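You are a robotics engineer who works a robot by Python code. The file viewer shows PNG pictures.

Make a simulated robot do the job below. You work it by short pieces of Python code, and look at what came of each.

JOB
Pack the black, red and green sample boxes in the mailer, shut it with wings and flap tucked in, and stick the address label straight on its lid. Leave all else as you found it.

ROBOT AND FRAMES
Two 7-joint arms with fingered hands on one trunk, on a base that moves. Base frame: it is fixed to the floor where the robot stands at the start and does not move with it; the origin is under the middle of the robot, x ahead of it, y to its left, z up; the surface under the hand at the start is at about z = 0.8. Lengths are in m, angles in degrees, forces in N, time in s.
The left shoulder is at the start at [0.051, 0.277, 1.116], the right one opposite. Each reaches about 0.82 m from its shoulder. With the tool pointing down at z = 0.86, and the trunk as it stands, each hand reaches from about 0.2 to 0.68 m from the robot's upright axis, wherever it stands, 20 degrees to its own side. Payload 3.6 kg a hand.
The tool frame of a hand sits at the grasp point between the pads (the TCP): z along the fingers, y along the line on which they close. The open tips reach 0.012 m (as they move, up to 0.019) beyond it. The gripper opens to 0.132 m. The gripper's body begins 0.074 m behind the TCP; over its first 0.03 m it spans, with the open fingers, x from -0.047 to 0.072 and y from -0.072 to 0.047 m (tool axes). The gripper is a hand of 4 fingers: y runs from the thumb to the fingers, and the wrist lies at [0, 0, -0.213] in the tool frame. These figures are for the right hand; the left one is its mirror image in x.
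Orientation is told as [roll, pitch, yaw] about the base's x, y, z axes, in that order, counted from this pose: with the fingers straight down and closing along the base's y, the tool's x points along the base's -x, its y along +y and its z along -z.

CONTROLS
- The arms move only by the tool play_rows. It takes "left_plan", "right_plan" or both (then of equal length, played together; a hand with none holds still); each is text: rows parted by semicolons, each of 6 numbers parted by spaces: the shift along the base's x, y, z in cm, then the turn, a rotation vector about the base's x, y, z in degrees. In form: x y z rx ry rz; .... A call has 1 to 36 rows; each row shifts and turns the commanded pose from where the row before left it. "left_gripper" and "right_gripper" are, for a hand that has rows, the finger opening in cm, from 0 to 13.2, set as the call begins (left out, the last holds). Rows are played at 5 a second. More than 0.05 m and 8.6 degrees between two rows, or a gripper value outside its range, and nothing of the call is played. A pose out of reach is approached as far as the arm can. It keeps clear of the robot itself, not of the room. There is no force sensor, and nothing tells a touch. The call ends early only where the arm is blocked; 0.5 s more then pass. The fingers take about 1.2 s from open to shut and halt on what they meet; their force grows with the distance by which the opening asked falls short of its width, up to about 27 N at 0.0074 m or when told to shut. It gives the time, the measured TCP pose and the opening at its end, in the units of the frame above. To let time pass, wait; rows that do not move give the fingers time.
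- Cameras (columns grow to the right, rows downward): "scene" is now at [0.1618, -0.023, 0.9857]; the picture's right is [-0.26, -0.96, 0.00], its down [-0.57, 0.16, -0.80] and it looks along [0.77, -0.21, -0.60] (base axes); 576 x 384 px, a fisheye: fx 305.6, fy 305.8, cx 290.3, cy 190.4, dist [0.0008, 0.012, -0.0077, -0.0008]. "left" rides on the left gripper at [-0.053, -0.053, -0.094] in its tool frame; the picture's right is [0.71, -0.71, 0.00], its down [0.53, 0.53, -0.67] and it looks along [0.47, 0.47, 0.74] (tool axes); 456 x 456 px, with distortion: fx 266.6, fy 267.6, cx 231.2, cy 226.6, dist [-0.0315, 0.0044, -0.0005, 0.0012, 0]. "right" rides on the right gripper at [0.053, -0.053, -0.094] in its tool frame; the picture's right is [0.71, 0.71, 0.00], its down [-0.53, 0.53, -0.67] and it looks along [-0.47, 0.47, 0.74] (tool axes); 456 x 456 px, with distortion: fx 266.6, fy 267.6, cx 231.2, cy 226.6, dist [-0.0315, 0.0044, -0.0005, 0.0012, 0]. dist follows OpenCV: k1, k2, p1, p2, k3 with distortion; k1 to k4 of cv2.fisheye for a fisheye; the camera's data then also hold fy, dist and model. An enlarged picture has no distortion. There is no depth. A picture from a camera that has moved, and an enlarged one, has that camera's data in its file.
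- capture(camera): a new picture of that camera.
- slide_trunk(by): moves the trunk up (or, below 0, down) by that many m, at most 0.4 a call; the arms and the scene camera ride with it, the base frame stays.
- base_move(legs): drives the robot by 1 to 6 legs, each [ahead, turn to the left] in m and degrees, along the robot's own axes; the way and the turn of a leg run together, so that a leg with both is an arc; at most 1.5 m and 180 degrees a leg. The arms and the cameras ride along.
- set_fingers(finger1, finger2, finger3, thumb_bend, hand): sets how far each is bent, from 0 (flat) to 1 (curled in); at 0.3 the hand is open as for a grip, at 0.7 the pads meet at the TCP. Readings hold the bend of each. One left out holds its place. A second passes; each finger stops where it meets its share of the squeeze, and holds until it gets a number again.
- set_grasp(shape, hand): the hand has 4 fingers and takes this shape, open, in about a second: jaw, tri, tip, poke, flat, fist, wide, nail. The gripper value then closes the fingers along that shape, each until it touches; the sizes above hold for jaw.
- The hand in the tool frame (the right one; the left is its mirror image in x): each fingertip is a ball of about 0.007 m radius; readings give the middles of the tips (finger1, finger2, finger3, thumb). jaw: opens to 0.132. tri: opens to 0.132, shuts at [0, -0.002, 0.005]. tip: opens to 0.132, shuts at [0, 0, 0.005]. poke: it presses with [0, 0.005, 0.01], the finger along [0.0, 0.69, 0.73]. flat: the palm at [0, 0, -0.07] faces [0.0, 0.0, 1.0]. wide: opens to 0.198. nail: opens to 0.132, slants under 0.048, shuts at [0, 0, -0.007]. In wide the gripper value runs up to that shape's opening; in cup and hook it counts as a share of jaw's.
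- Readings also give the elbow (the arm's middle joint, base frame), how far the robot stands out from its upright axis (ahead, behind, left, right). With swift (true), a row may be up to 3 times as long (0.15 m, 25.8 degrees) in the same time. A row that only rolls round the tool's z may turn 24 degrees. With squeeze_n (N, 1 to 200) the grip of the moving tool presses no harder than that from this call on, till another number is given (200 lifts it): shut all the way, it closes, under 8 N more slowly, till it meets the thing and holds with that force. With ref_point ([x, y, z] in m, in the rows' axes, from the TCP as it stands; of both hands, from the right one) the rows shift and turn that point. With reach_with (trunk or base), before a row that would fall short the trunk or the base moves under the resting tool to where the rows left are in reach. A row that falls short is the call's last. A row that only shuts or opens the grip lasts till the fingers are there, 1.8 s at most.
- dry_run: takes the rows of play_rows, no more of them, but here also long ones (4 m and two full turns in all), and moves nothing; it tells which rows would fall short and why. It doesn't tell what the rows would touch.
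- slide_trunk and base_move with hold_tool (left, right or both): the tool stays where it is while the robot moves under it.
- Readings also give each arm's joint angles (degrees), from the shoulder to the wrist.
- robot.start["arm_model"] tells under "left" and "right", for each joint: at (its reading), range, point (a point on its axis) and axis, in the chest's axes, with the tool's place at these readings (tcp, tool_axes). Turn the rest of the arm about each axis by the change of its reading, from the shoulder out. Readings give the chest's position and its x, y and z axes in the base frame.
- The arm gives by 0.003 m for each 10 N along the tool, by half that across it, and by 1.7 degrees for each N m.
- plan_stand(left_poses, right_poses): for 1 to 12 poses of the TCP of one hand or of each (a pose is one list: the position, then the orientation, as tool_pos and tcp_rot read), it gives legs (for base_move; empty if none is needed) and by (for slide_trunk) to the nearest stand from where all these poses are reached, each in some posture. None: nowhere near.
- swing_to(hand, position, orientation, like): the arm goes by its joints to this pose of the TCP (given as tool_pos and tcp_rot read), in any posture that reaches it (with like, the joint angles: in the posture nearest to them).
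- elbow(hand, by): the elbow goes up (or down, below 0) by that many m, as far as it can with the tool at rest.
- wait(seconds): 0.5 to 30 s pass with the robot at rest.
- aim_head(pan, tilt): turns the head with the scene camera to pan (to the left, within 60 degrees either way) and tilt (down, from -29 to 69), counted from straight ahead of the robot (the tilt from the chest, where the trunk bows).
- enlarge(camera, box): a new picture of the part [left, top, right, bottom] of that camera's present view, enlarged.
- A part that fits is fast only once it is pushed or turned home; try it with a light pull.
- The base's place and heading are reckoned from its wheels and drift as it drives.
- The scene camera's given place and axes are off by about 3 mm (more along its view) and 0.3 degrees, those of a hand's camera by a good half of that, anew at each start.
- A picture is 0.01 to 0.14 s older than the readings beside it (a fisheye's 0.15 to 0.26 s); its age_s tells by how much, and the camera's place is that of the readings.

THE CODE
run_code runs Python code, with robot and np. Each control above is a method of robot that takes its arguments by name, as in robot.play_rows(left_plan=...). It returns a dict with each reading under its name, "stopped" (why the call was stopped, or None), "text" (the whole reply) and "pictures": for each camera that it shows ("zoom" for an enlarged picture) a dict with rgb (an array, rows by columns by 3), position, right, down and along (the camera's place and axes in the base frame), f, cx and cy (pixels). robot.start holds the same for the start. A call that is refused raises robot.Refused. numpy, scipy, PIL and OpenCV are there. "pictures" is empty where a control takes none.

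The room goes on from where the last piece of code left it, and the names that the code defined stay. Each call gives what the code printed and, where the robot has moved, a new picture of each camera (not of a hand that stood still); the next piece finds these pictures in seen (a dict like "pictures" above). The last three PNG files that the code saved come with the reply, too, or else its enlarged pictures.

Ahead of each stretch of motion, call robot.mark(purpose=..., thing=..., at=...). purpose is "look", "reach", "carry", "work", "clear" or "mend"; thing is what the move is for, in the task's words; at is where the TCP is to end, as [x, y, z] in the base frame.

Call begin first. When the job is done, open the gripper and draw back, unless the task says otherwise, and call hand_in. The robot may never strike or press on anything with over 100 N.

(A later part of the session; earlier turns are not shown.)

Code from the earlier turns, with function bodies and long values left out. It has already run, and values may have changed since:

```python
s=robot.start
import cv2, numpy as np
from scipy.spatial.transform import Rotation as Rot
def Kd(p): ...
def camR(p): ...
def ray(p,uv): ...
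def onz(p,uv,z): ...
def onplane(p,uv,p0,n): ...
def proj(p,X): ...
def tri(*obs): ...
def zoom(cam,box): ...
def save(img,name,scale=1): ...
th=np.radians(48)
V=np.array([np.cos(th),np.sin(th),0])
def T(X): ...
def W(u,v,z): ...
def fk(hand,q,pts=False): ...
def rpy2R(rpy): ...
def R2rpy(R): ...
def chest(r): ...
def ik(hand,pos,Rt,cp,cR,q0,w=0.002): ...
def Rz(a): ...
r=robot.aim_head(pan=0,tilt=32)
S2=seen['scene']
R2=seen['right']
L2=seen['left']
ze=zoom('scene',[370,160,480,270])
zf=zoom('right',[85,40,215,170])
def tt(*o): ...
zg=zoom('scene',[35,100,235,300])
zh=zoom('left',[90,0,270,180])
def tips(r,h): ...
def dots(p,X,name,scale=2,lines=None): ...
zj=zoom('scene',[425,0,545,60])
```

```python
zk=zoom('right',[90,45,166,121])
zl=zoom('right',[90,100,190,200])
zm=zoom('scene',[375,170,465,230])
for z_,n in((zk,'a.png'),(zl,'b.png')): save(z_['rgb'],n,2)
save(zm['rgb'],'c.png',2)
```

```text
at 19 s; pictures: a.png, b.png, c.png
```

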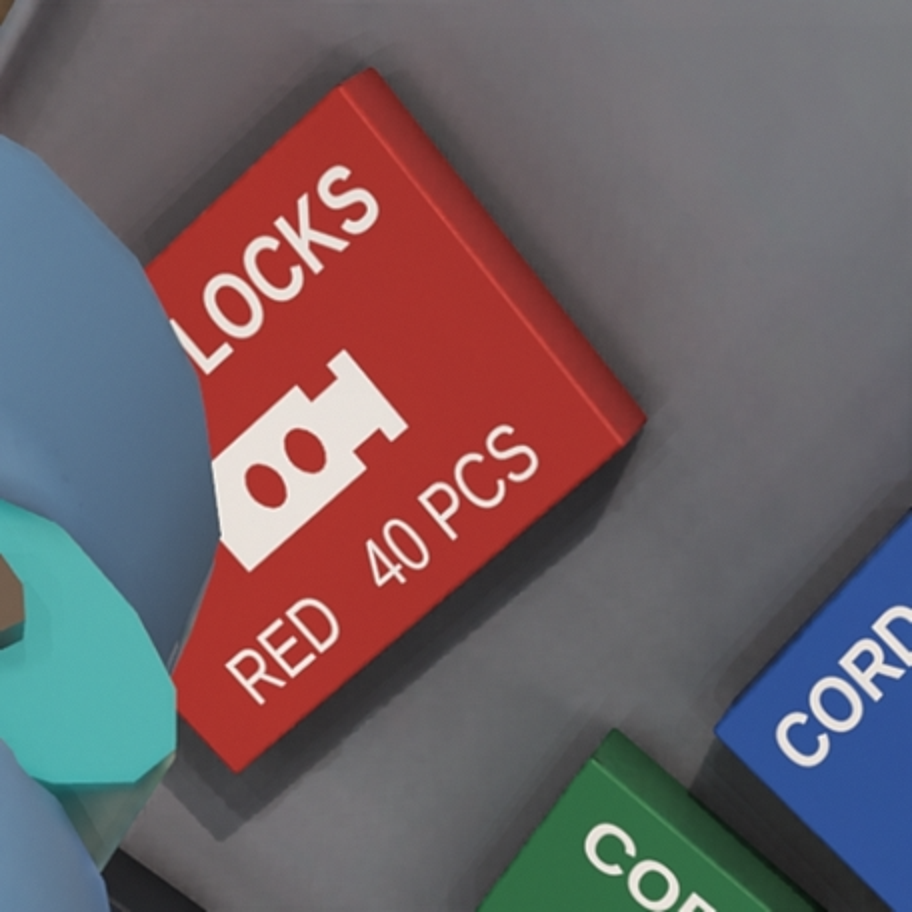

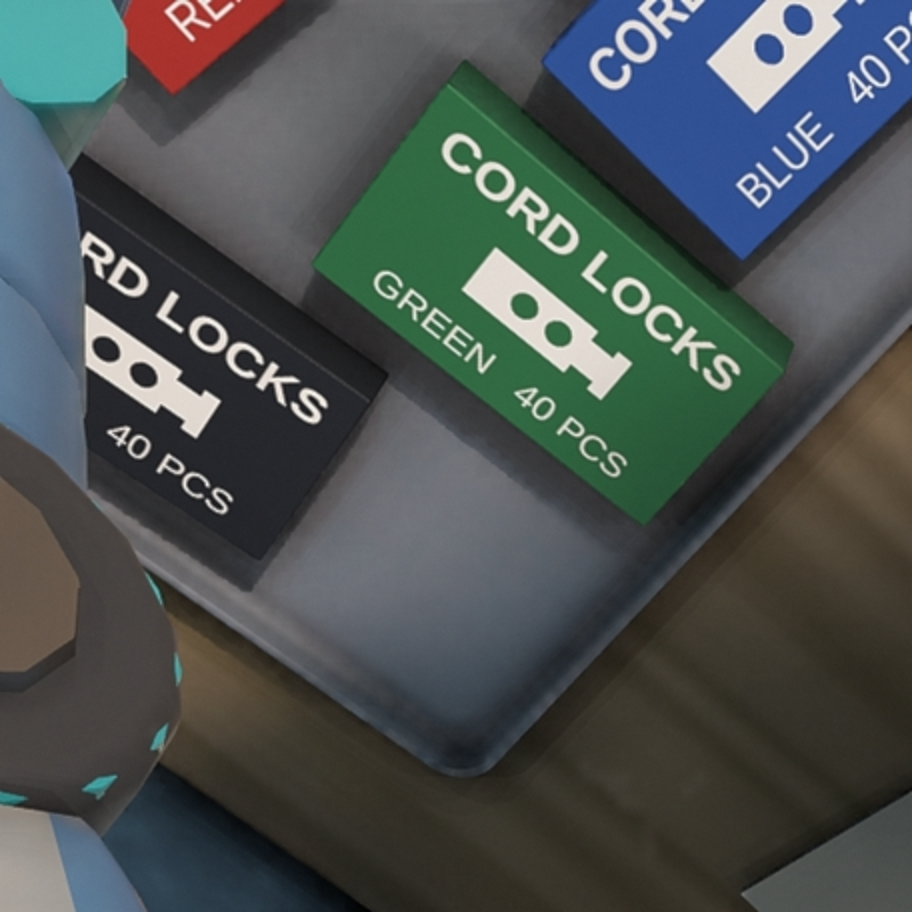

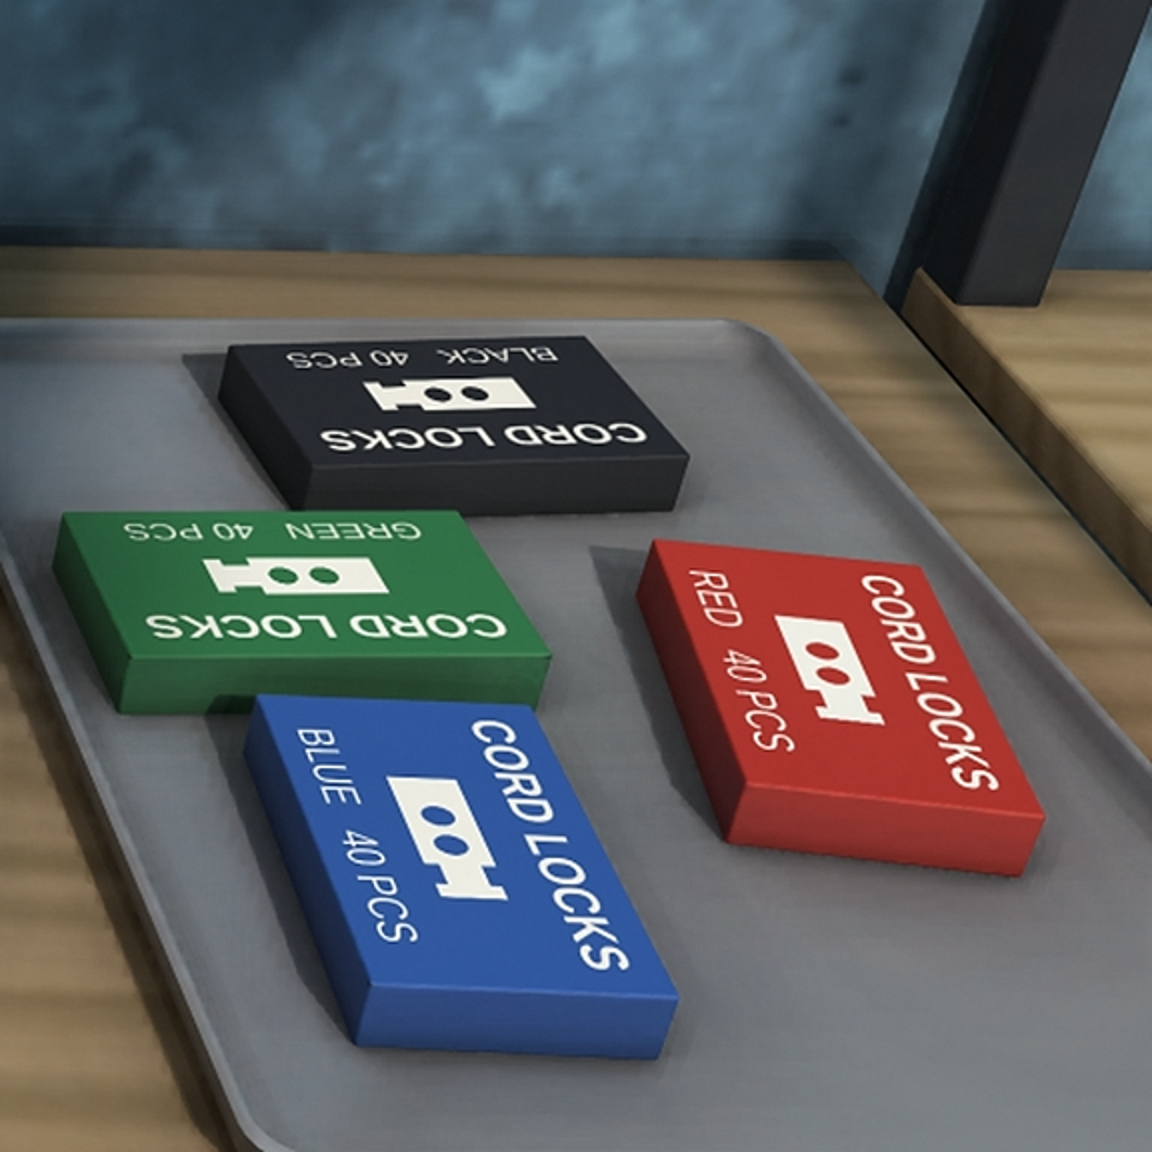

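```python
h=lambda x,y:((x+0.5)/2-0.5,(y+0.5)/2-0.5)
print('red',tt((zm,h(654,541)),(zk,h(236,772))),tt((zm,h(745,784)),(zk,h(620,446))),tt((zm,h(1045,815)),(zk,h(340,87))))
print('red bottom',tt((zm,h(727,843)),(zk,h(647,421))),tt((zm,h(1023,877)),(zk,h(372,68))))
print('green',tt((zm,h(63,512)),(zl,h(645,525))),tt((zm,h(458,511)),(zl,h(313,264))),tt((zm,h(551,657)),(zl,h(449,83))),tt((zm,h(130,657)),(zl,h(785,368))))
print('green bottom',tt((zm,h(120,713)),(zl,h(794,343))))
print('black',tt((zm,h(230,346)),(zl,h(260,559))),tt((zm,h(312,464)),(zl,h(369,400))))
for zt in (0.823,):
  print('red S',[T(onz(zm,h(*uv),zt))[:2] for uv in [(654,541),(919,565),(1045,815),(745,784)]])
  print('green S',[T(onz(zm,h(*uv),zt))[:2] for uv in [(63,512),(458,511),(551,657),(130,657)]])
  print('black S',[T(onz(zm,h(*uv),zt))[:2] for uv in [(230,346),(585,336),(690,456),(312,464)]])
  print('blue S',[T(onz(zm,h(*uv),zt))[:2] for uv in [(258,696),(530,704),(678,996),(371,985)]])
  print('red R',[T(onz(zk,h(*uv),zt))[:2] for uv in [(236,772),(340,87),(620,446)]])
  print('green R',[T(onz(zl,h(*uv),zt))[:2] for uv in [(645,525),(313,264),(449,83),(785,368)]])
  print('black R',[T(onz(zl,h(*uv),zt))[:2] for uv in [(260,559),(369,400),(80,190),(88,432)]])
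print('rim R',[T(onz(zl,h(*uv),0.81))[:2] for uv in [(500,755),(700,540),(905,335),(420,755),(160,590)]])
print('rim S',[T(onz(zm,h(*uv),0.81))[:2] for uv in [(0,560),(235,1120),(100,319),(720,320),(1150,765)]])
print('lid')
for n,uv in dict(hingeL=(224,307),hingeR=(440,309),topL=(166,170),topR=(398,171),flapL=(145,85),flapR=(355,87)).items(): print(n,T(onplane(zg,uv,W(0,0.225,0),V)))
```

```text
red (array([0.9158, 0.3927, 0.8236]), [3.0, 3.0]) (array([0.901 , 0.3051, 0.8231]), [2.8, 2.8]) (array([0.9551, 0.2948, 0.8249]), [3.2, 3.2])
red bottom (array([0.9009, 0.3043, 0.8088]), [2.6, 2.6]) (array([0.9554, 0.2948, 0.8095]), [2.9, 2.9])
green (array([0.7858, 0.3995, 0.8239]), [2.6, 2.6]) (array([0.8753, 0.4025, 0.8243]), [2.8, 2.8]) (array([0.8771, 0.3473, 0.8235]), [2.8, 2.8]) (array([0.7879, 0.344 , 0.8233]), [2.7, 2.7])
green bottom (array([0.7881, 0.3441, 0.8088]), [2.4, 2.4])
black (array([0.8439, 0.4767, 0.8236]), [2.9, 2.9]) (array([0.8485, 0.4217, 0.8238]), [3.2, 3.2])
red S [array([0.9147, 0.3967]), array([0.9698, 0.3891]), array([0.9549, 0.2999]), array([0.8995, 0.3078])]
green S [array([0.7849, 0.4039]), array([0.8748, 0.4076]), array([0.8759, 0.3507]), array([0.7866, 0.3474])]
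black S [array([0.8429, 0.4815]), array([0.9326, 0.4897]), array([0.9368, 0.4335]), array([0.8474, 0.4267])]
blue S [array([0.8099, 0.3343]), array([0.8657, 0.3336]), array([0.8617, 0.2432]), array([0.8062, 0.2442])]
red R [array([0.9181, 0.3908]), array([0.9576, 0.2933]), array([0.9032, 0.3031])]
green R [array([0.7878, 0.3981]), array([0.8774, 0.4011]), array([0.8792, 0.3455]), array([0.7901, 0.3422])]
black R [array([0.8461, 0.4748]), array([0.851 , 0.4197]), array([0.9212, 0.4243]), array([0.8914, 0.4752])]
rim R [array([0.7705, 0.4882]), array([0.7735, 0.3987]), array([0.7738, 0.3212]), array([0.785, 0.504]), array([0.8577, 0.5104])]
rim S [array([0.7725, 0.4032]), array([0.7777, 0.2215]), array([0.8214, 0.5172]), array([0.982 , 0.5226]), array([0.9971, 0.3346])]
lid
hingeL [0.129  0.225  0.8796]
hingeR [0.3404 0.225  0.883 ]
topL [0.1403 0.225  1.0218]
topR [0.337  0.225  1.0241]
flapL [0.1578 0.225  1.0923]
flapR [0.3219 0.225  1.0925]
at 19 s; pictures: none, as the robot has not moved
```

```python
BOX=dict(black=(0.891,0.453,4.8),red=(0.9355,0.3438,80.4),green=(0.8315,0.3733,2.0))
MC=(0.238,0.151)
q0=np.array(r['right_joint angles'])
for phi in (45,55,65):
  for cz in (1.1,1.15,1.2):
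        a=np.radians((2.3+phi)/2);ru=0.588-0.055*np.sin(a);rv=-0.373+0.055*np.cos(a)
        cpp=W(ru,rv,cz);cRR=Rz(48+phi);out=[]
        for X in [(0.891,0.453,0.822),(0.891,0.453,0.90),(0.9355,0.344,0.822),(0.238,0.151,0.822),(0.238,0.151,0.94),(0.6,0.15,0.97)]:
            q,e,ea=ik('right',W(*X),rpy2R([0,0,48]),cpp,cRR,q0)
            out.append((round(e),round(q[3]),round(q[5])))
        print(phi,cz,out)
print(q)
```

```text
45 1.1 [(0, 43, -80), (0, 46, -86), (0, 82, -51), (0, 53, -93), (0, 56, -103), (0, 133, -91)]
45 1.15 [(0, 37, -76), (0, 45, -82), (0, 79, -46), (0, 48, -87), (0, 56, -99), (0, 134, -86)]
45 1.2 [(0, 24, -73), (0, 41, -78), (0, 74, -44), (0, 38, -80), (0, 54, -95), (0, 134, -84)]
55 1.1 [(0, 50, -63), (0, 53, -70), (0, 81, -51), (0, 75, -97), (0, 77, -108), (0, 142, -78)]
55 1.15 [(0, 44, -71), (0, 52, -64), (0, 80, -37), (0, 71, -92), (0, 77, -104), (0, 143, -68)]
55 1.2 [(0, 35, -69), (0, 47, -77), (0, 75, -33), (0, 65, -86), (0, 75, -99), (0, 143, -64)]
65 1.1 [(0, 48, -90), (0, 46, -86), (0, 76, -59), (0, 91, -99), (0, 92, -109), (10, 143, -63)]
65 1.15 [(0, 43, -79), (4, 53, -57), (13, 81, -32), (0, 87, -94), (0, 93, -105), (13, 143, -42)]
65 1.2 [(0, 34, -69), (0, 46, -86), (28, 84, -22), (0, 82, -89), (0, 91, -100), (11, 143, -23)]
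[ -7.8508 146.     -40.5528 143.     118.7382 -22.7374 -14.8499]
at 19 s; pictures: none, as the robot has not moved
```

```python
from scipy.interpolate import PchipInterpolator, CubicSpline
from scipy.spatial.transform import Slerp
ST={'r':r}
def pose(hd,rr=None):
    rr=rr or ST['r'];return np.array(rr[hd+'_tool_pos']),rpy2R(rr[hd+'_tcp_rot'])
def path(p0,R0,wps,step=0.04,astep=7.0,n=None,ease=True):
    "wps: list of (pos,R or None); a smooth path through them as a list of poses"
    P=[p0];Rs=[R0]
    for p,R in wps: P.append(np.array(p,float));Rs.append(Rs[-1] if R is None else R)
    P=np.array(P);RR=Rot.from_matrix(np.array(Rs))
    d=[max(np.linalg.norm(P[i+1]-P[i])/step,np.degrees((RR[i+1]*RR[i].inv()).magnitude())/astep,1e-3) for i in range(len(P)-1)]
    t=np.r_[0,np.cumsum(d)];f=PchipInterpolator(t,P);sl=Slerp(t,RR)
    N=n or int(np.ceil(t[-1]+(1.5 if ease else 0)))
    while True:
        w=np.ones(N)
        if ease and N>=4: w[0]=0.6;w[-1]=0.35;w[-2]=0.75
        ts=np.clip(np.cumsum(w)/w.sum()*t[-1],0,t[-1]);out=[(f(x),sl(x).as_matrix()) for x in ts]
        rows=torows(p0,R0,out)
        if n or (np.linalg.norm(rows[:,:3],axis=1).max()<4.9 and np.linalg.norm(rows[:,3:],axis=1).max()<8.5): return out
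        N+=1
def torows(p0,R0,poses):
    rows=[]
    for p,R in poses:
        rows.append(np.r_[(p-p0)*100,np.degrees(Rot.from_matrix(R@R0.T).as_rotvec())]);p0,R0=p,R
    return np.array(rows)
def txt(rows): return '; '.join(' '.join('%.3f'%x for x in row) for row in rows)
def show(rr,hands=('left','right')):
    for hd in hands:
        p,R=pose(hd,rr);e=R2rpy(Rz(-np.degrees(th))@R)
        print(hd,'T',T(p),'rpyT',e.round(1),'gap',rr[hd+'_finger_gap'],'q',rr[hd+'_joint angles'],'elbow',T(rr[hd+'_elbow']).round(3))
        print('   tips',rr[hd+'_fingertips'],'bend',rr[hd+'_bend'])
    print('clock',rr['clock'],'stopped',rr['stopped'],'robot',T(np.r_[rr['robot x, y, heading'][:2],0])[:2],rr['robot x, y, heading'][2],'chest z',rr['chest position'][2])
    extra=[l for l in rr['text'].split('\n') if l.split(':')[0] not in s]
    if extra: print(extra)
def do(rr,hands=('left','right')):
    ST['r']=rr;show(rr,hands);return rr
def go(hd,wps,grip=None,dry=False,hold=0,**kw):
    pk={k:kw.pop(k) for k in list(kw) if k in('step','astep','n','ease')}
    p0,R0=pose(hd);rows=torows(p0,R0,path(p0,R0,wps,**pk))
    if hold: rows=np.r_[rows,np.zeros((hold,6))]
    a={hd+'_plan':txt(rows)}
    if dry: print(len(rows),robot.dry_run(**a)['text']);return
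    if grip is not None: a[hd+'_gripper']=grip
    return do(robot.play_rows(**a,**kw),(hd,))
def RT(yaw=0,roll=0,pitch=0): return Rz(np.degrees(th))@rpy2R([roll,pitch,yaw])
cpp=W(0.566,-0.323,1.15);cRR=Rz(48+45)
for X,y in [((0.891,0.453,0.822),4.8),((0.9355,0.344,0.822),80.4),((0.9355,0.344,0.822),-9.6),((0.238,0.151,0.83),0),((0.238,0.151,0.83),-90)]:
    print(y,ik('right',W(*X),RT(y),cpp,cRR,q0))
robot.mark(purpose='reach',thing='black sample box',at=list(W(0.891,0.453,0.823)))
do(robot.slide_trunk(by=-0.17))
go('right',[(W(0.875,0.25,1.0),RT(4.8))],grip=10.6)
```

```text
4.8 (array([ 26.5679,  78.3368, -36.3865,  36.8912,  93.233 , -76.5326, -89.8309]), np.float64(0.008780494908703978), np.float64(0.003372736451110711))
80.4 (array([  26.7953,  107.0654,  -80.2952,   78.859 ,  127.4738,  -45.83  , -160.8102]), np.float64(0.0195901629979711), np.float64(0.01261871500795314))
-9.6 (array([ 29.3257, 107.0866, -82.9981,  78.8778, 127.623 , -45.6993, -70.9625]), np.float64(0.012617225250437882), np.float64(0.007412204785185074))
0 (array([ 69.586 ,  15.5606, -56.6319,  48.639 ,  64.9509, -88.021 ,  -3.3111]), np.float64(0.007820138936957911), np.float64(0.0019997940315886584))
-90 (array([ 66.2736,  12.7448, -46.4624,  48.4581,  54.8394, -92.2167,  84.2174]), np.float64(0.006893118937709922), np.float64(0.005126885262542186))
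left T [0.3193 0.0936 1.1357] rpyT [0.2 0.1 2.8] gap 0.1318 q [88.2, 57.0, -49.9, 89.1, -81.4, 114.7, -35.5] elbow [ 0.131 -0.092  1.228]
   tips [[-0.0729, -0.0002, 0.0048], [0.0007, 0.0729, 0.0042], [0.0732, -0.0003, 0.0047], [0.0008, -0.0732, 0.0046]] bend [0.3, 0.3, 0.3, 0.3]
right T [0.8308 0.1511 1.0855] rpyT [ 0.  -0.1  2.3] gap 0.1319 q [79.9, 50.5, -43.8, 83.1, 86.7, -115.1, -42.3] elbow [ 1.012 -0.038  1.179]
   tips [[0.0722, 0.0002, 0.0051], [0.0002, 0.0712, 0.0052], [-0.0722, 0.0, 0.0053], [-0.0003, -0.0737, 0.005]] bend [0.3, 0.3, 0.3, 0.3]
clock 21.5 stopped None robot [ 0.5891 -0.3728] 50.3 chest z 1.1506
right T [0.8743 0.2487 0.9992] rpyT [0.1 0.1 4.9] gap 0.1027 q [83.7, 43.5, -60.8, 50.2, 84.1, -98.3, -69.4] elbow [ 0.973 -0.021  1.174]
   tips [[0.0599, 0.0004, 0.0055], [0.0, 0.059, 0.0062], [-0.0597, 0.0008, 0.0064], [0.0, -0.0606, 0.0059]] bend [0.38, 0.38, 0.38, 0.39]
clock 23.1 stopped None robot [ 0.5891 -0.3728] 50.3 chest z 1.1496
["right joints allow a turn about the tool's z of: [240.0, -100.0]"]
at 23 s; pictures: scene, right, left
```

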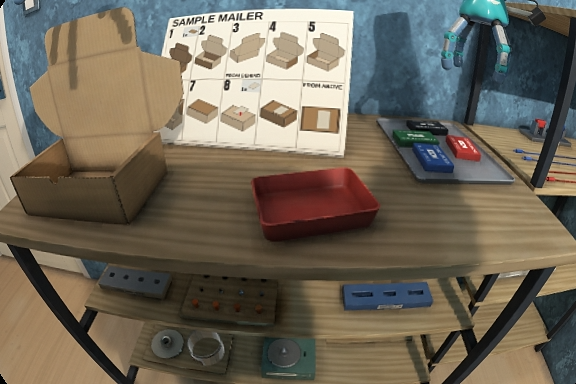

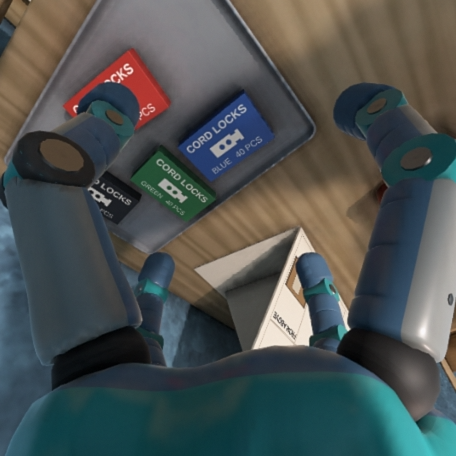

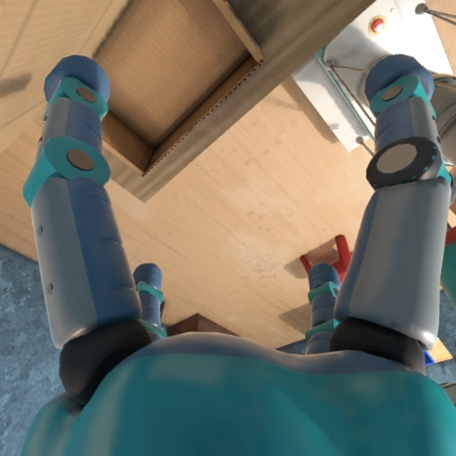

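```python
S3=seen['scene'];R3=seen['right'];L3=seen['left'];r3=ST['r']
zn=zoom('scene',[430,0,530,90])
zo=zoom('right',[60,60,330,270])
zp=zoom('left',[80,0,290,210])
for z_,n in((zn,'a.png'),(zo,'b.png'),(zp,'c.png')): save(z_['rgb'],n,2)
print(T(S3['position']))
```

```text
[ 0.5865 -0.2087  1.0458]
at 23 s; pictures: a.png, b.png, c.png
```

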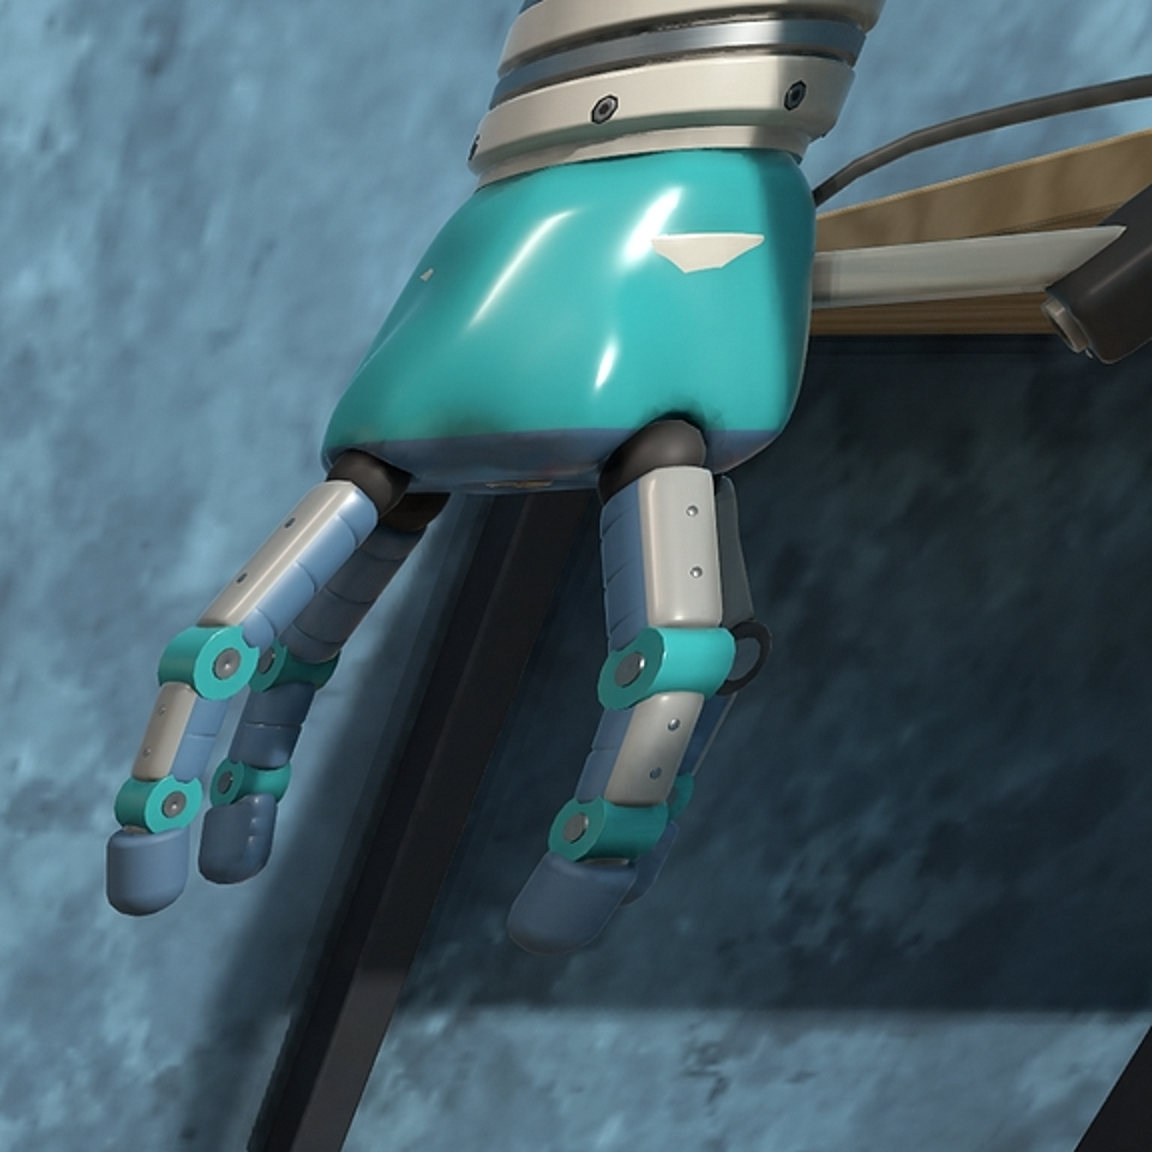

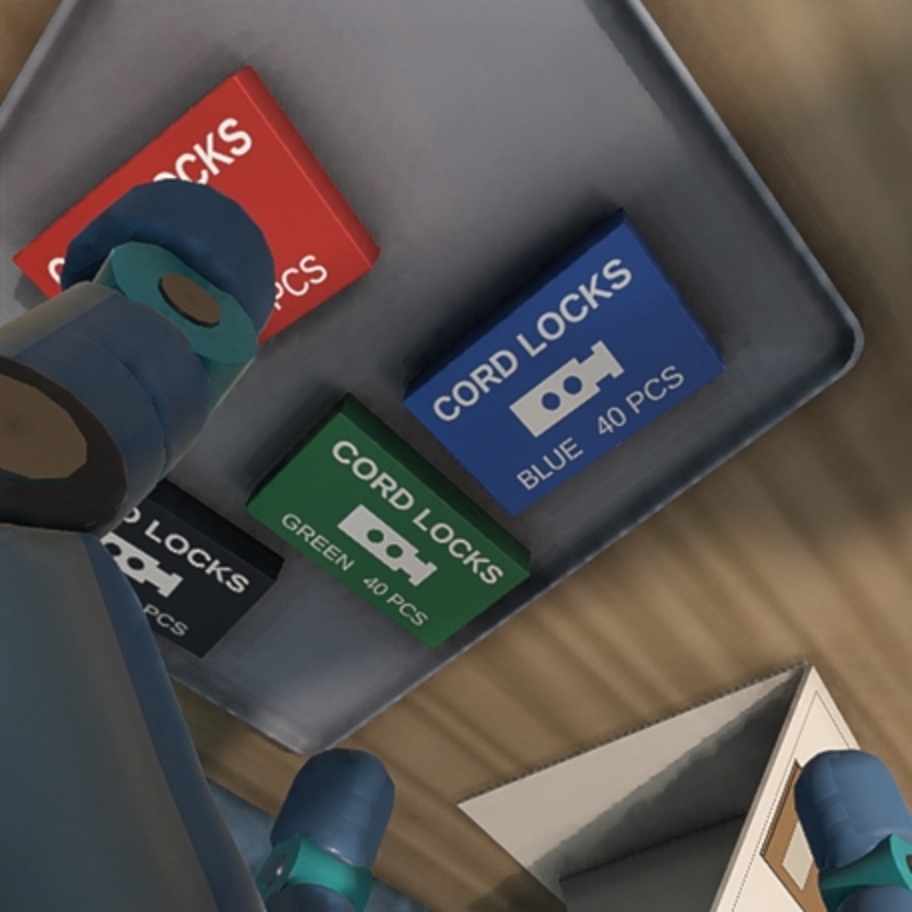

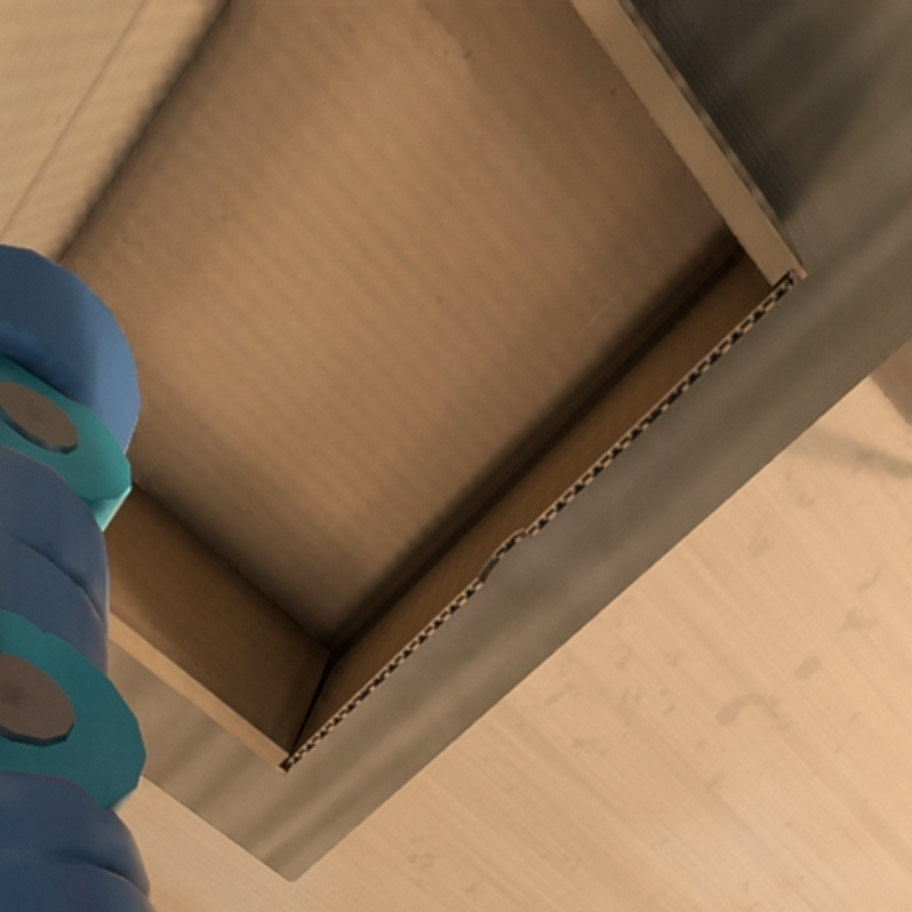

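```python
p,R=pose('right')
tl=lambda X:R.T@(X-p)
for n,uv in dict(base=(365,478),j2=(228,662),j3=(175,803),tipc=(146,880),tipend=(140,915),outer=(160,660),outer3=(116,805)).items():
    print(n,tl(onplane(zn,h(*uv),p,R[:,0])))
print('green',tt((zo,h(435,647)),(zl,h(645,525))),tt((zo,h(248,504)),(zl,h(313,264))),tt((zo,h(336,413)),(zl,h(449,83))),tt((zo,h(529,575)),(zl,h(785,368))))
print('black',tt((zo,h(201,657)),(zl,h(260,559))),tt((zo,h(275,581)),(zl,h(369,400))))
print('red',tt((zo,h(372,268)),(zk,h(620,446))),tt((zo,h(232,74)),(zk,h(340,87))),T(onz(zo,h(14,260),0.8235)))
print('traycorner',tt((zo,h(305,750)),(zl,h(460,772))))
print('mailer',tt((zp,h(284,771)),(zh,(197,341))),tt((zp,h(805,275)),(zh,(416,110))),tt((zp,h(331,645)),(zh,(213,294))),tt((zp,h(293,882)),(zh,(191,414))))
print([T(onz(zp,h(*uv),0.882)) for uv in [(284,771),(805,275),(775,288),(571,0),(618,0),(111,613),(109,637)]])
```

```text
base [ 0.      0.0409 -0.0756]
j2 [ 0.      0.0596 -0.0412]
j3 [-0.      0.0623 -0.0125]
tipc [0.     0.064  0.0042]
tipend [-0.      0.0629  0.0121]
outer [ 0.      0.0757 -0.0416]
outer3 [ 0.      0.0767 -0.0121]
green (array([0.7859, 0.4025, 0.8139]), [0.6, 0.6]) (array([0.8767, 0.4111, 0.8043]), [0.8, 0.8]) (array([0.8792, 0.3525, 0.8093]), [0.6, 0.6]) (array([0.7889, 0.3454, 0.8161]), [0.0, 0.0])
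black (array([0.8455, 0.4823, 0.8126]), [0.2, 0.2]) (array([0.8502, 0.4253, 0.8133]), [0.2, 0.2])
red (array([0.9035, 0.3057, 0.8143]), [0.7, 0.7]) (array([0.9614, 0.3014, 0.799 ]), [0.8, 0.8]) [0.9733 0.3793 0.8235]
traycorner (array([0.7728, 0.5094, 0.7991]), [0.7, 0.7])
mailer (array([0.1141, 0.0753, 0.8616]), [2.3, 2.3]) (array([0.3523, 0.07  , 0.8409]), [1.8, 1.8]) (array([0.1196, 0.0812, 0.774 ]), [2.4, 2.4]) (array([0.0119, 0.0206, 0.7858]), [2.5, 2.5])
[array([0.1279, 0.0816, 0.882 ]), array([0.3557, 0.0782, 0.882 ]), array([0.348 , 0.0811, 0.882 ]), array([0.3489, 0.1579, 0.882 ]), array([0.3569, 0.1506, 0.882 ]), array([0.1358, 0.1528, 0.882 ]), array([0.1279, 0.1491, 0.882 ])]
at 23 s; pictures: none, as the robot has not moved
```

```python
do(robot.base_move(legs=[[0.045,45]],hold_tool='right'))
go('right',[(W(0.888,0.42,0.92),RT(4.8)),(W(0.891,0.453,0.865),RT(4.8))],dry=True)
```

```text
left T [ 0.0488 -0.2017  1.1333] rpyT [ 0.   0.1 48. ] gap 0.1318 q [85.9, 62.1, -48.7, 89.2, -81.5, 115.1, -40.7] elbow [ 0.07  -0.461  1.22 ]
   tips [[-0.0729, -0.0002, 0.0048], [0.0007, 0.0729, 0.0042], [0.0732, -0.0003, 0.0047], [0.0008, -0.0732, 0.0046]] bend [0.3, 0.3, 0.3, 0.3]
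right T [0.8703 0.2489 0.9984] rpyT [-0.2  0.1  5.3] gap 0.105 q [45.4, 143.3, -75.6, 121.6, 120.9, -59.1, -62.5] elbow [0.988 0.022 1.348]
   tips [[0.0597, 0.0, 0.0052], [0.0, 0.0598, 0.0056], [-0.0597, -0.0003, 0.0057], [0.0, -0.0606, 0.0059]] bend [0.38, 0.38, 0.38, 0.39]
clock 30.4 stopped None robot [ 0.5972 -0.3033] 95.8 chest z 1.1485
8 every row is in reach
right fingertips at the last pose, as now bent (base frame): [[1.304, -0.466, 0.863], [1.293, -0.382, 0.863], [1.377, -0.371, 0.863], [1.388, -0.455, 0.862]]
at 30 s; pictures: scene, right, left
```

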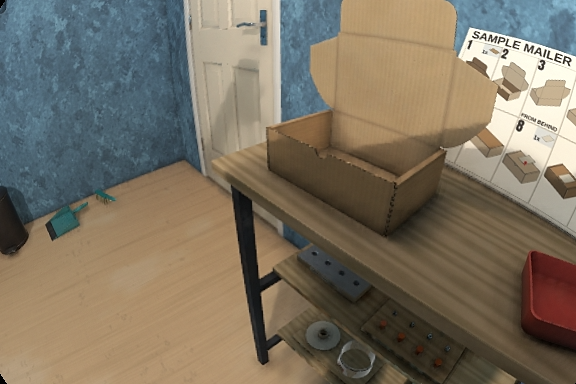

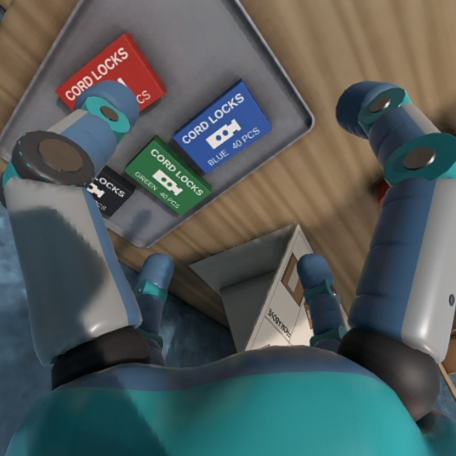

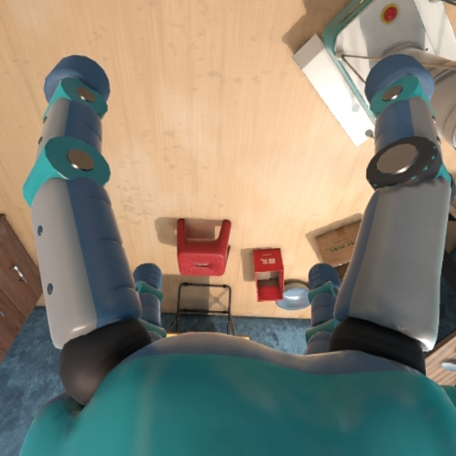

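```python
S4=seen['scene'];R4=seen['right']
zq=zoom('right',[45,15,285,255]);save(zq['rgb'],'a.png',2)
zr=zoom('scene',[255,0,505,250]);save(zr['rgb'],'b.png',2)
```

```text
at 30 s; pictures: a.png, b.png
```

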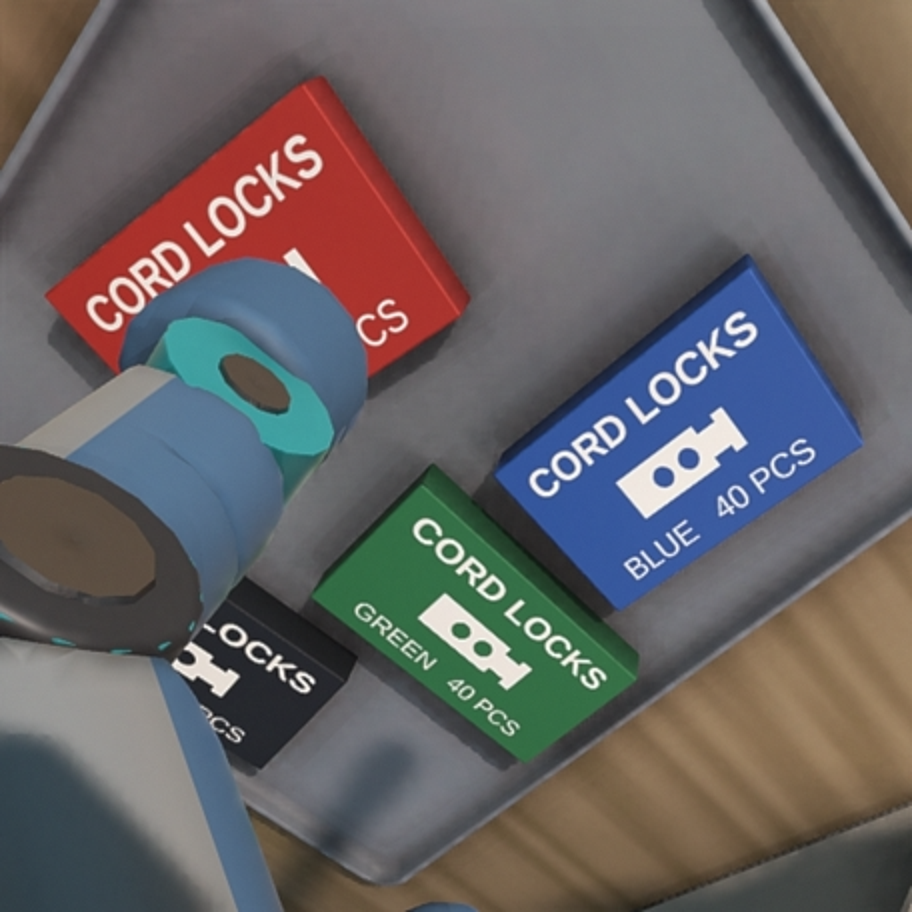

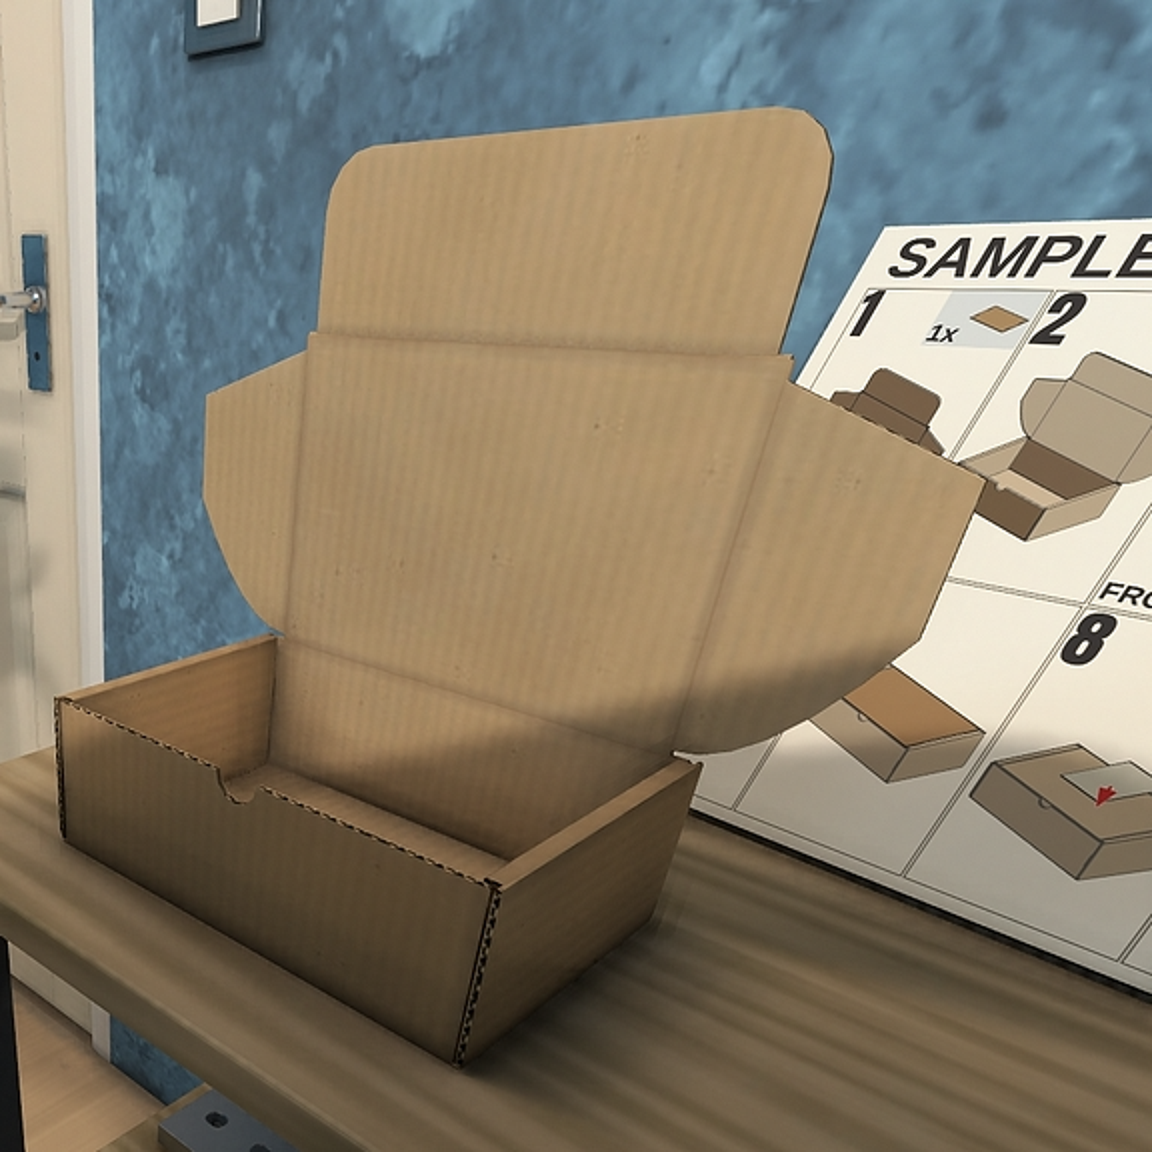

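```python
zt=0.8235
print('green before',[T(onz(zo,h(*uv),zt))[:2] for uv in [(435,647),(248,504),(336,413),(529,575)]])
print('green now   ',[T(onz(zq,h(*uv),zt))[:2] for uv in [(526,763),(312,595),(420,484),(638,676)]])
print('black before',[T(onz(zo,h(*uv),zt))[:2] for uv in [(201,657),(275,581)]])
print('black now   ',[T(onz(zq,h(*uv),zt))[:2] for uv in [(259,769),(346,681)]])
print('red before',[T(onz(zo,h(*uv),zt))[:2] for uv in [(14,260),(232,74),(372,268)]])
print('red now   ',[T(onz(zq,h(*uv),zt))[:2] for uv in [(46,296),(303,84),(460,315)]])
print('mailer',[T(onz(zr,h(*uv),0.882))[:2] for uv in [(54,699),(503,884),(702,762),(270,633)]])
print('mailer bottom',[T(onz(zr,h(*uv),0.804))[:2] for uv in [(63,839),(464,1067),(654,915)]])
print('lid tri',tt((zr,h(311,331)),(zg,(157,171))),tt((zr,h(793,355)),(zg,(403,170))),tt((zr,h(207,394)),(zg,(98,198))),tt((zr,h(984,479)),(zg,(489,205))))
```

```text
green before [array([0.7908, 0.3949]), array([0.88  , 0.3963]), array([0.882 , 0.3454]), array([0.7926, 0.3415])]
green now    [array([0.7995, 0.3923]), array([0.8882, 0.394 ]), array([0.8898, 0.34  ]), array([0.8015, 0.3366])]
black before [array([0.849 , 0.4716]), array([0.853 , 0.4169])]
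black now    [array([0.8585, 0.4677]), array([0.8618, 0.4125])]
red before [array([0.9733, 0.3793]), array([0.9593, 0.2923]), array([0.9045, 0.3015])]
red now    [array([0.9818, 0.3738]), array([0.9661, 0.287 ]), array([0.9121, 0.2968])]
mailer [array([0.1336, 0.0763]), array([0.3575, 0.0776]), array([0.3614, 0.2205]), array([0.1345, 0.2241])]
mailer bottom [array([0.1255, 0.0844]), array([0.3569, 0.0808]), array([0.3587, 0.2323])]
lid tri (array([0.1499, 0.213 , 1.0254]), [4.1, 4.1]) (array([0.3452, 0.2241, 1.024 ]), [3.4, 3.4]) (array([0.0769, 0.2226, 0.9953]), [5.1, 5.1]) (array([0.4096, 0.2249, 0.9929]), [2.8, 2.8])
at 30 s; pictures: none, as the robot has not moved
```

```python
go('right',[(W(0.898,0.41,0.925),RT(4.3)),(W(0.903,0.445,0.868),RT(4.3))])
R5=seen['right'] if False else ST['r']['pictures']['right']
zs=zoom('right',[100,40,360,300]);save(zs['rgb'],'a.png',2)
```

```text
right T [0.9039 0.4471 0.8694] rpyT [-0.1 -0.1  4.4] gap 0.105 q [40.6, 101.4, -78.2, 63.2, 122.7, -62.2, -82.3] elbow [0.935 0.186 1.202]
   tips [[0.0597, 0.0, 0.0052], [0.0, 0.0598, 0.0056], [-0.0597, -0.0003, 0.0057], [0.0, -0.0606, 0.0059]] bend [0.38, 0.38, 0.38, 0.39]
clock 33.0 stopped None robot [ 0.5972 -0.3033] 95.8 chest z 1.1485
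["right joints allow a turn about the tool's z of: [250.0, -90.0]"]
Traceback (most recent call last):
  File "code21", line 2, in <module>
    R5=seen['right'] if False else ST['r']['pictures']['right']
                                   ~~~~~~~~~~~~~~~~~~~^^^^^^^^^
KeyError: 'right'
at 33 s; pictures: scene, right
```

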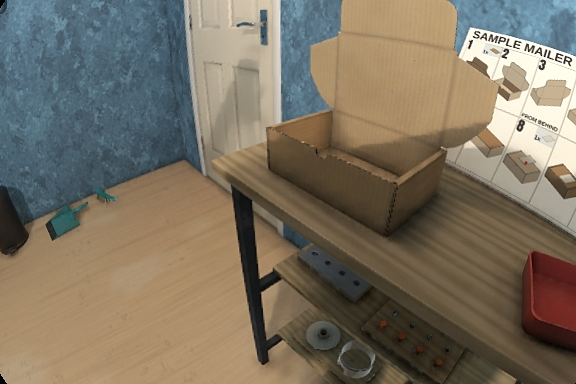

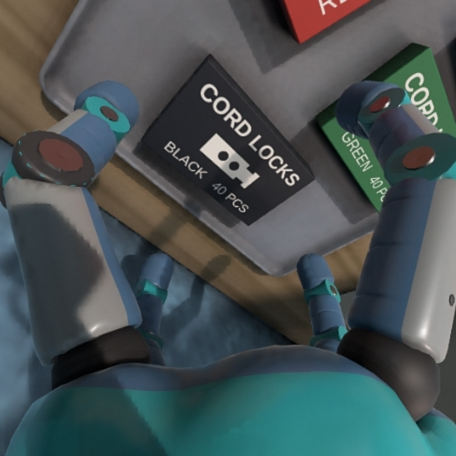

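```python
R5=seen['right']
zs=zoom('right',[120,0,420,300]);save(zs['rgb'],'a.png',2)
```

```text
at 33 s; pictures: a.png
```

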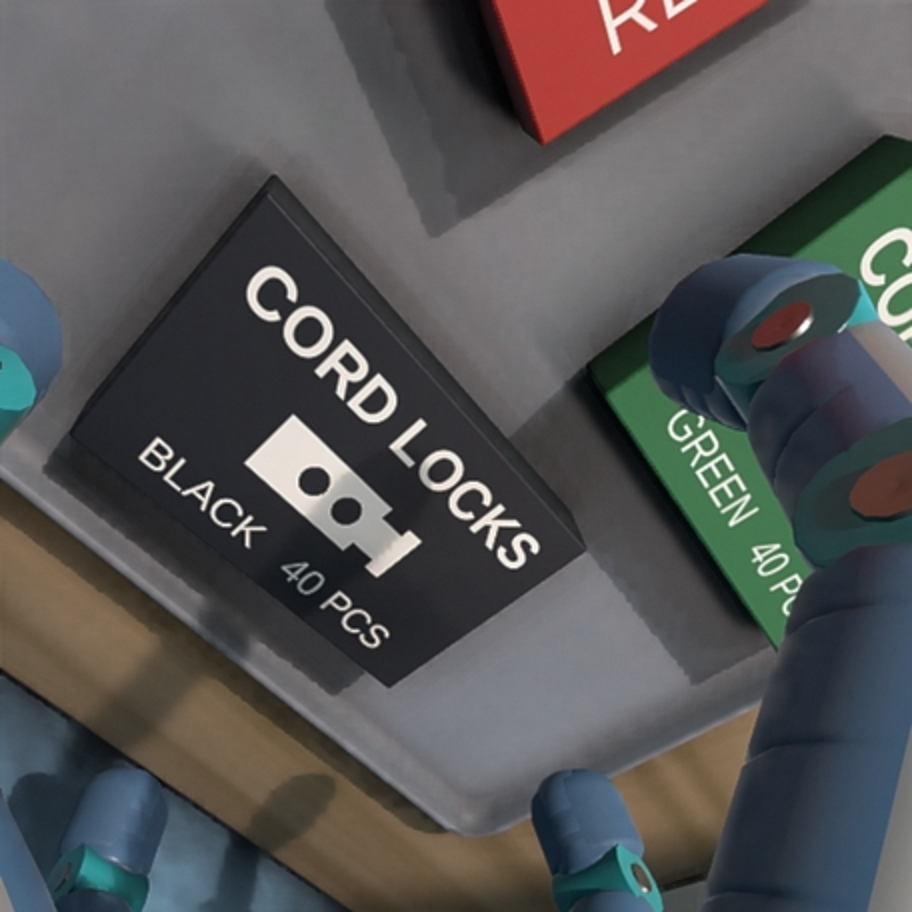

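```python
print('black',tt((zs,h(389,688)),(zq,h(259,769))),tt((zs,h(586,548)),(zq,h(346,681))))
print('green',tt((zs,h(604,392)),(zq,h(312,595))),'bottom',tt((zs,h(884,133)),(zq,h(432,464))))
print('tray corner',tt((zs,h(468,834)),(zq,h(388,884))))
for zt in (0.8235,0.82):
    B=np.array([T(onz(zs,h(*uv),zt))[:2] for uv in [(389,688),(74,440),(268,190),(586,548)]]);print(B,B.mean(0),np.linalg.norm(B-np.roll(B,-1,0),axis=1))
print('red corner',T(onz(zs,h(546,144),0.8235)),'green corner',T(onz(zs,h(604,392),0.8235)))
print('rim',[T(onz(zs,h(*uv),0.812))[:2] for uv in [(0,478),(220,650),(430,815),(640,760),(750,705)]])
print([T(x) for x in tips(ST['r'],'right')])
```

```text
black (array([0.8576, 0.4703, 0.8216]), [0.6, 0.6]) (array([0.8607, 0.4154, 0.8203]), [0.4, 0.4])
green (array([0.8874, 0.3969, 0.8197]), [0.2, 0.2]) bottom (array([0.8889, 0.3416, 0.8057]), [0.1, 0.1])
tray corner (array([0.784 , 0.4959, 0.8092]), [0.7, 0.7])
[[0.8584 0.4698]
 [0.9452 0.4759]
 [0.9503 0.4209]
 [0.8625 0.4152]] [0.9041 0.4455] [0.0869 0.0553 0.088  0.0547]
[[0.8559 0.4716]
 [0.9448 0.4779]
 [0.95   0.4215]
 [0.86   0.4157]] [0.9027 0.4467] [0.0891 0.0567 0.0902 0.0561]
red corner [0.9278 0.3859 0.8235] green corner [0.8892 0.397  0.8235]
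rim [array([0.9488, 0.5009]), array([0.8871, 0.4997]), array([0.8015, 0.4983]), array([0.7828, 0.4391]), array([0.7836, 0.4075])]
[array([0.9085, 0.3876, 0.8641]), array([0.8443, 0.4425, 0.8637]), array([0.8997, 0.5066, 0.8638]), array([0.9644, 0.4517, 0.8636])]
at 33 s; pictures: none, as the robot has not moved
```

```python
do(robot.set_fingers(finger1=0.48,finger3=0.48,hand='right'),('right',))
go('right',[(W(0.9027,0.4467,0.821),RT(3.9))],step=0.02,squeeze_n=12)
do(robot.play_rows(right_plan='0 0 0 0 0 0',right_gripper=4.0),('right',))
```

```text
right T [0.9038 0.447  0.8695] rpyT [-0.1 -0.1  4.4] gap 0.0592 q [40.7, 101.4, -78.2, 63.2, 122.7, -62.2, -82.3] elbow [0.936 0.186 1.203]
   tips [[0.0427, -0.0001, 0.0048], [0.0, 0.0598, 0.0056], [-0.0426, 0.0002, 0.0053], [0.0, -0.0606, 0.0059]] bend [0.48, 0.38, 0.48, 0.4]
clock 34.0 stopped None robot [ 0.5972 -0.3033] 95.8 chest z 1.1485
right T [0.9033 0.4461 0.8223] rpyT [-0.1  0.   3.8] gap 0.0592 q [36.9, 96.6, -78.7, 60.6, 123.9, -57.5, -82.7] elbow [0.931 0.193 1.177]
   tips [[0.0427, -0.0001, 0.0048], [0.0, 0.0598, 0.0056], [-0.0426, 0.0002, 0.0053], [0.001, -0.0603, 0.0048]] bend [0.48, 0.38, 0.48, 0.4]
clock 35.1 stopped None robot [ 0.5972 -0.3033] 95.8 chest z 1.1485
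["right joints allow a turn about the tool's z of: [260.0, -90.0]"]
right T [0.9039 0.4461 0.822 ] rpyT [-0.1 -0.1  3.8] gap 0.0716 q [36.8, 96.5, -78.7, 60.6, 123.9, -57.4, -82.7] elbow [0.931 0.193 1.177]
   tips [[0.0306, 0.0, 0.0039], [-0.0002, 0.0506, 0.005], [-0.0342, -0.0002, 0.0042], [-0.0004, -0.046, 0.0044]] bend [0.56, 0.43, 0.53, 0.46]
clock 36.2 stopped None robot [ 0.5972 -0.3033] 95.8 chest z 1.1485
["right joints allow a turn about the tool's z of: [260.0, -90.0]"]
at 36 s; pictures: scene, right
```

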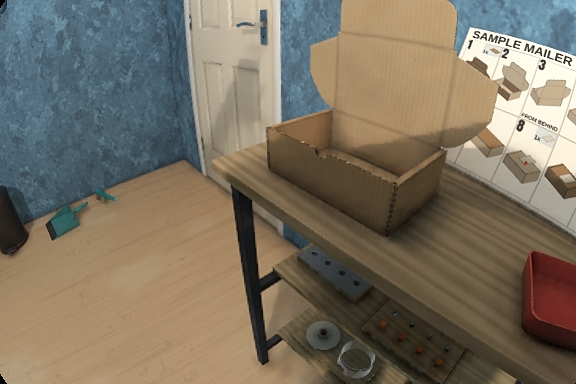

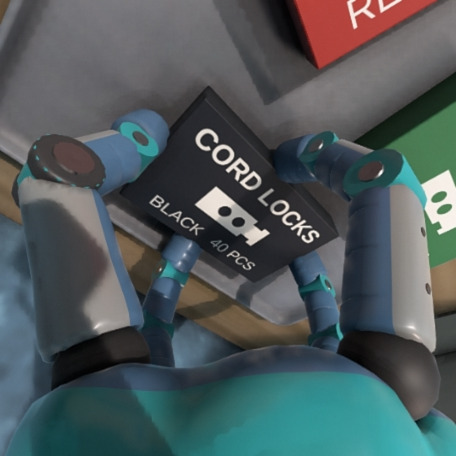

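```python
wp=[(W(0.90,0.44,0.87),None),(W(0.83,0.33,0.93),RT(3)),(W(0.68,0.21,0.95),RT(2)),(W(0.45,0.135,0.95),RT(1)),(W(0.247,0.145,0.935),RT(0))]
go('right',wp,dry=True,step=0.045)
robot.mark(purpose='carry',thing='black sample box',at=list(W(0.247,0.149,0.823)))
go('right',wp,step=0.045)
```

```text
22 every row is in reach
right fingertips at the last pose, as now bent (base frame): [[0.633, -0.239, 0.931], [0.615, -0.182, 0.93], [0.676, -0.191, 0.93], [0.687, -0.247, 0.93]]
right T [0.2465 0.1435 0.9355] rpyT [0.4 0.2 0.3] gap 0.0712 q [83.6, 24.7, -64.9, 60.5, 82.0, -92.6, 8.1] elbow [0.538 0.157 1.135]
   tips [[0.0306, 0.0, 0.0039], [-0.0002, 0.0506, 0.005], [-0.0342, -0.0002, 0.0042], [-0.0004, -0.046, 0.0044]] bend [0.56, 0.43, 0.54, 0.46]
clock 41.0 stopped None robot [ 0.5972 -0.3033] 95.8 chest z 1.1476
["right joints allow a turn about the tool's z of: [160.0, -180.0]"]
at 41 s; pictures: scene, right
```

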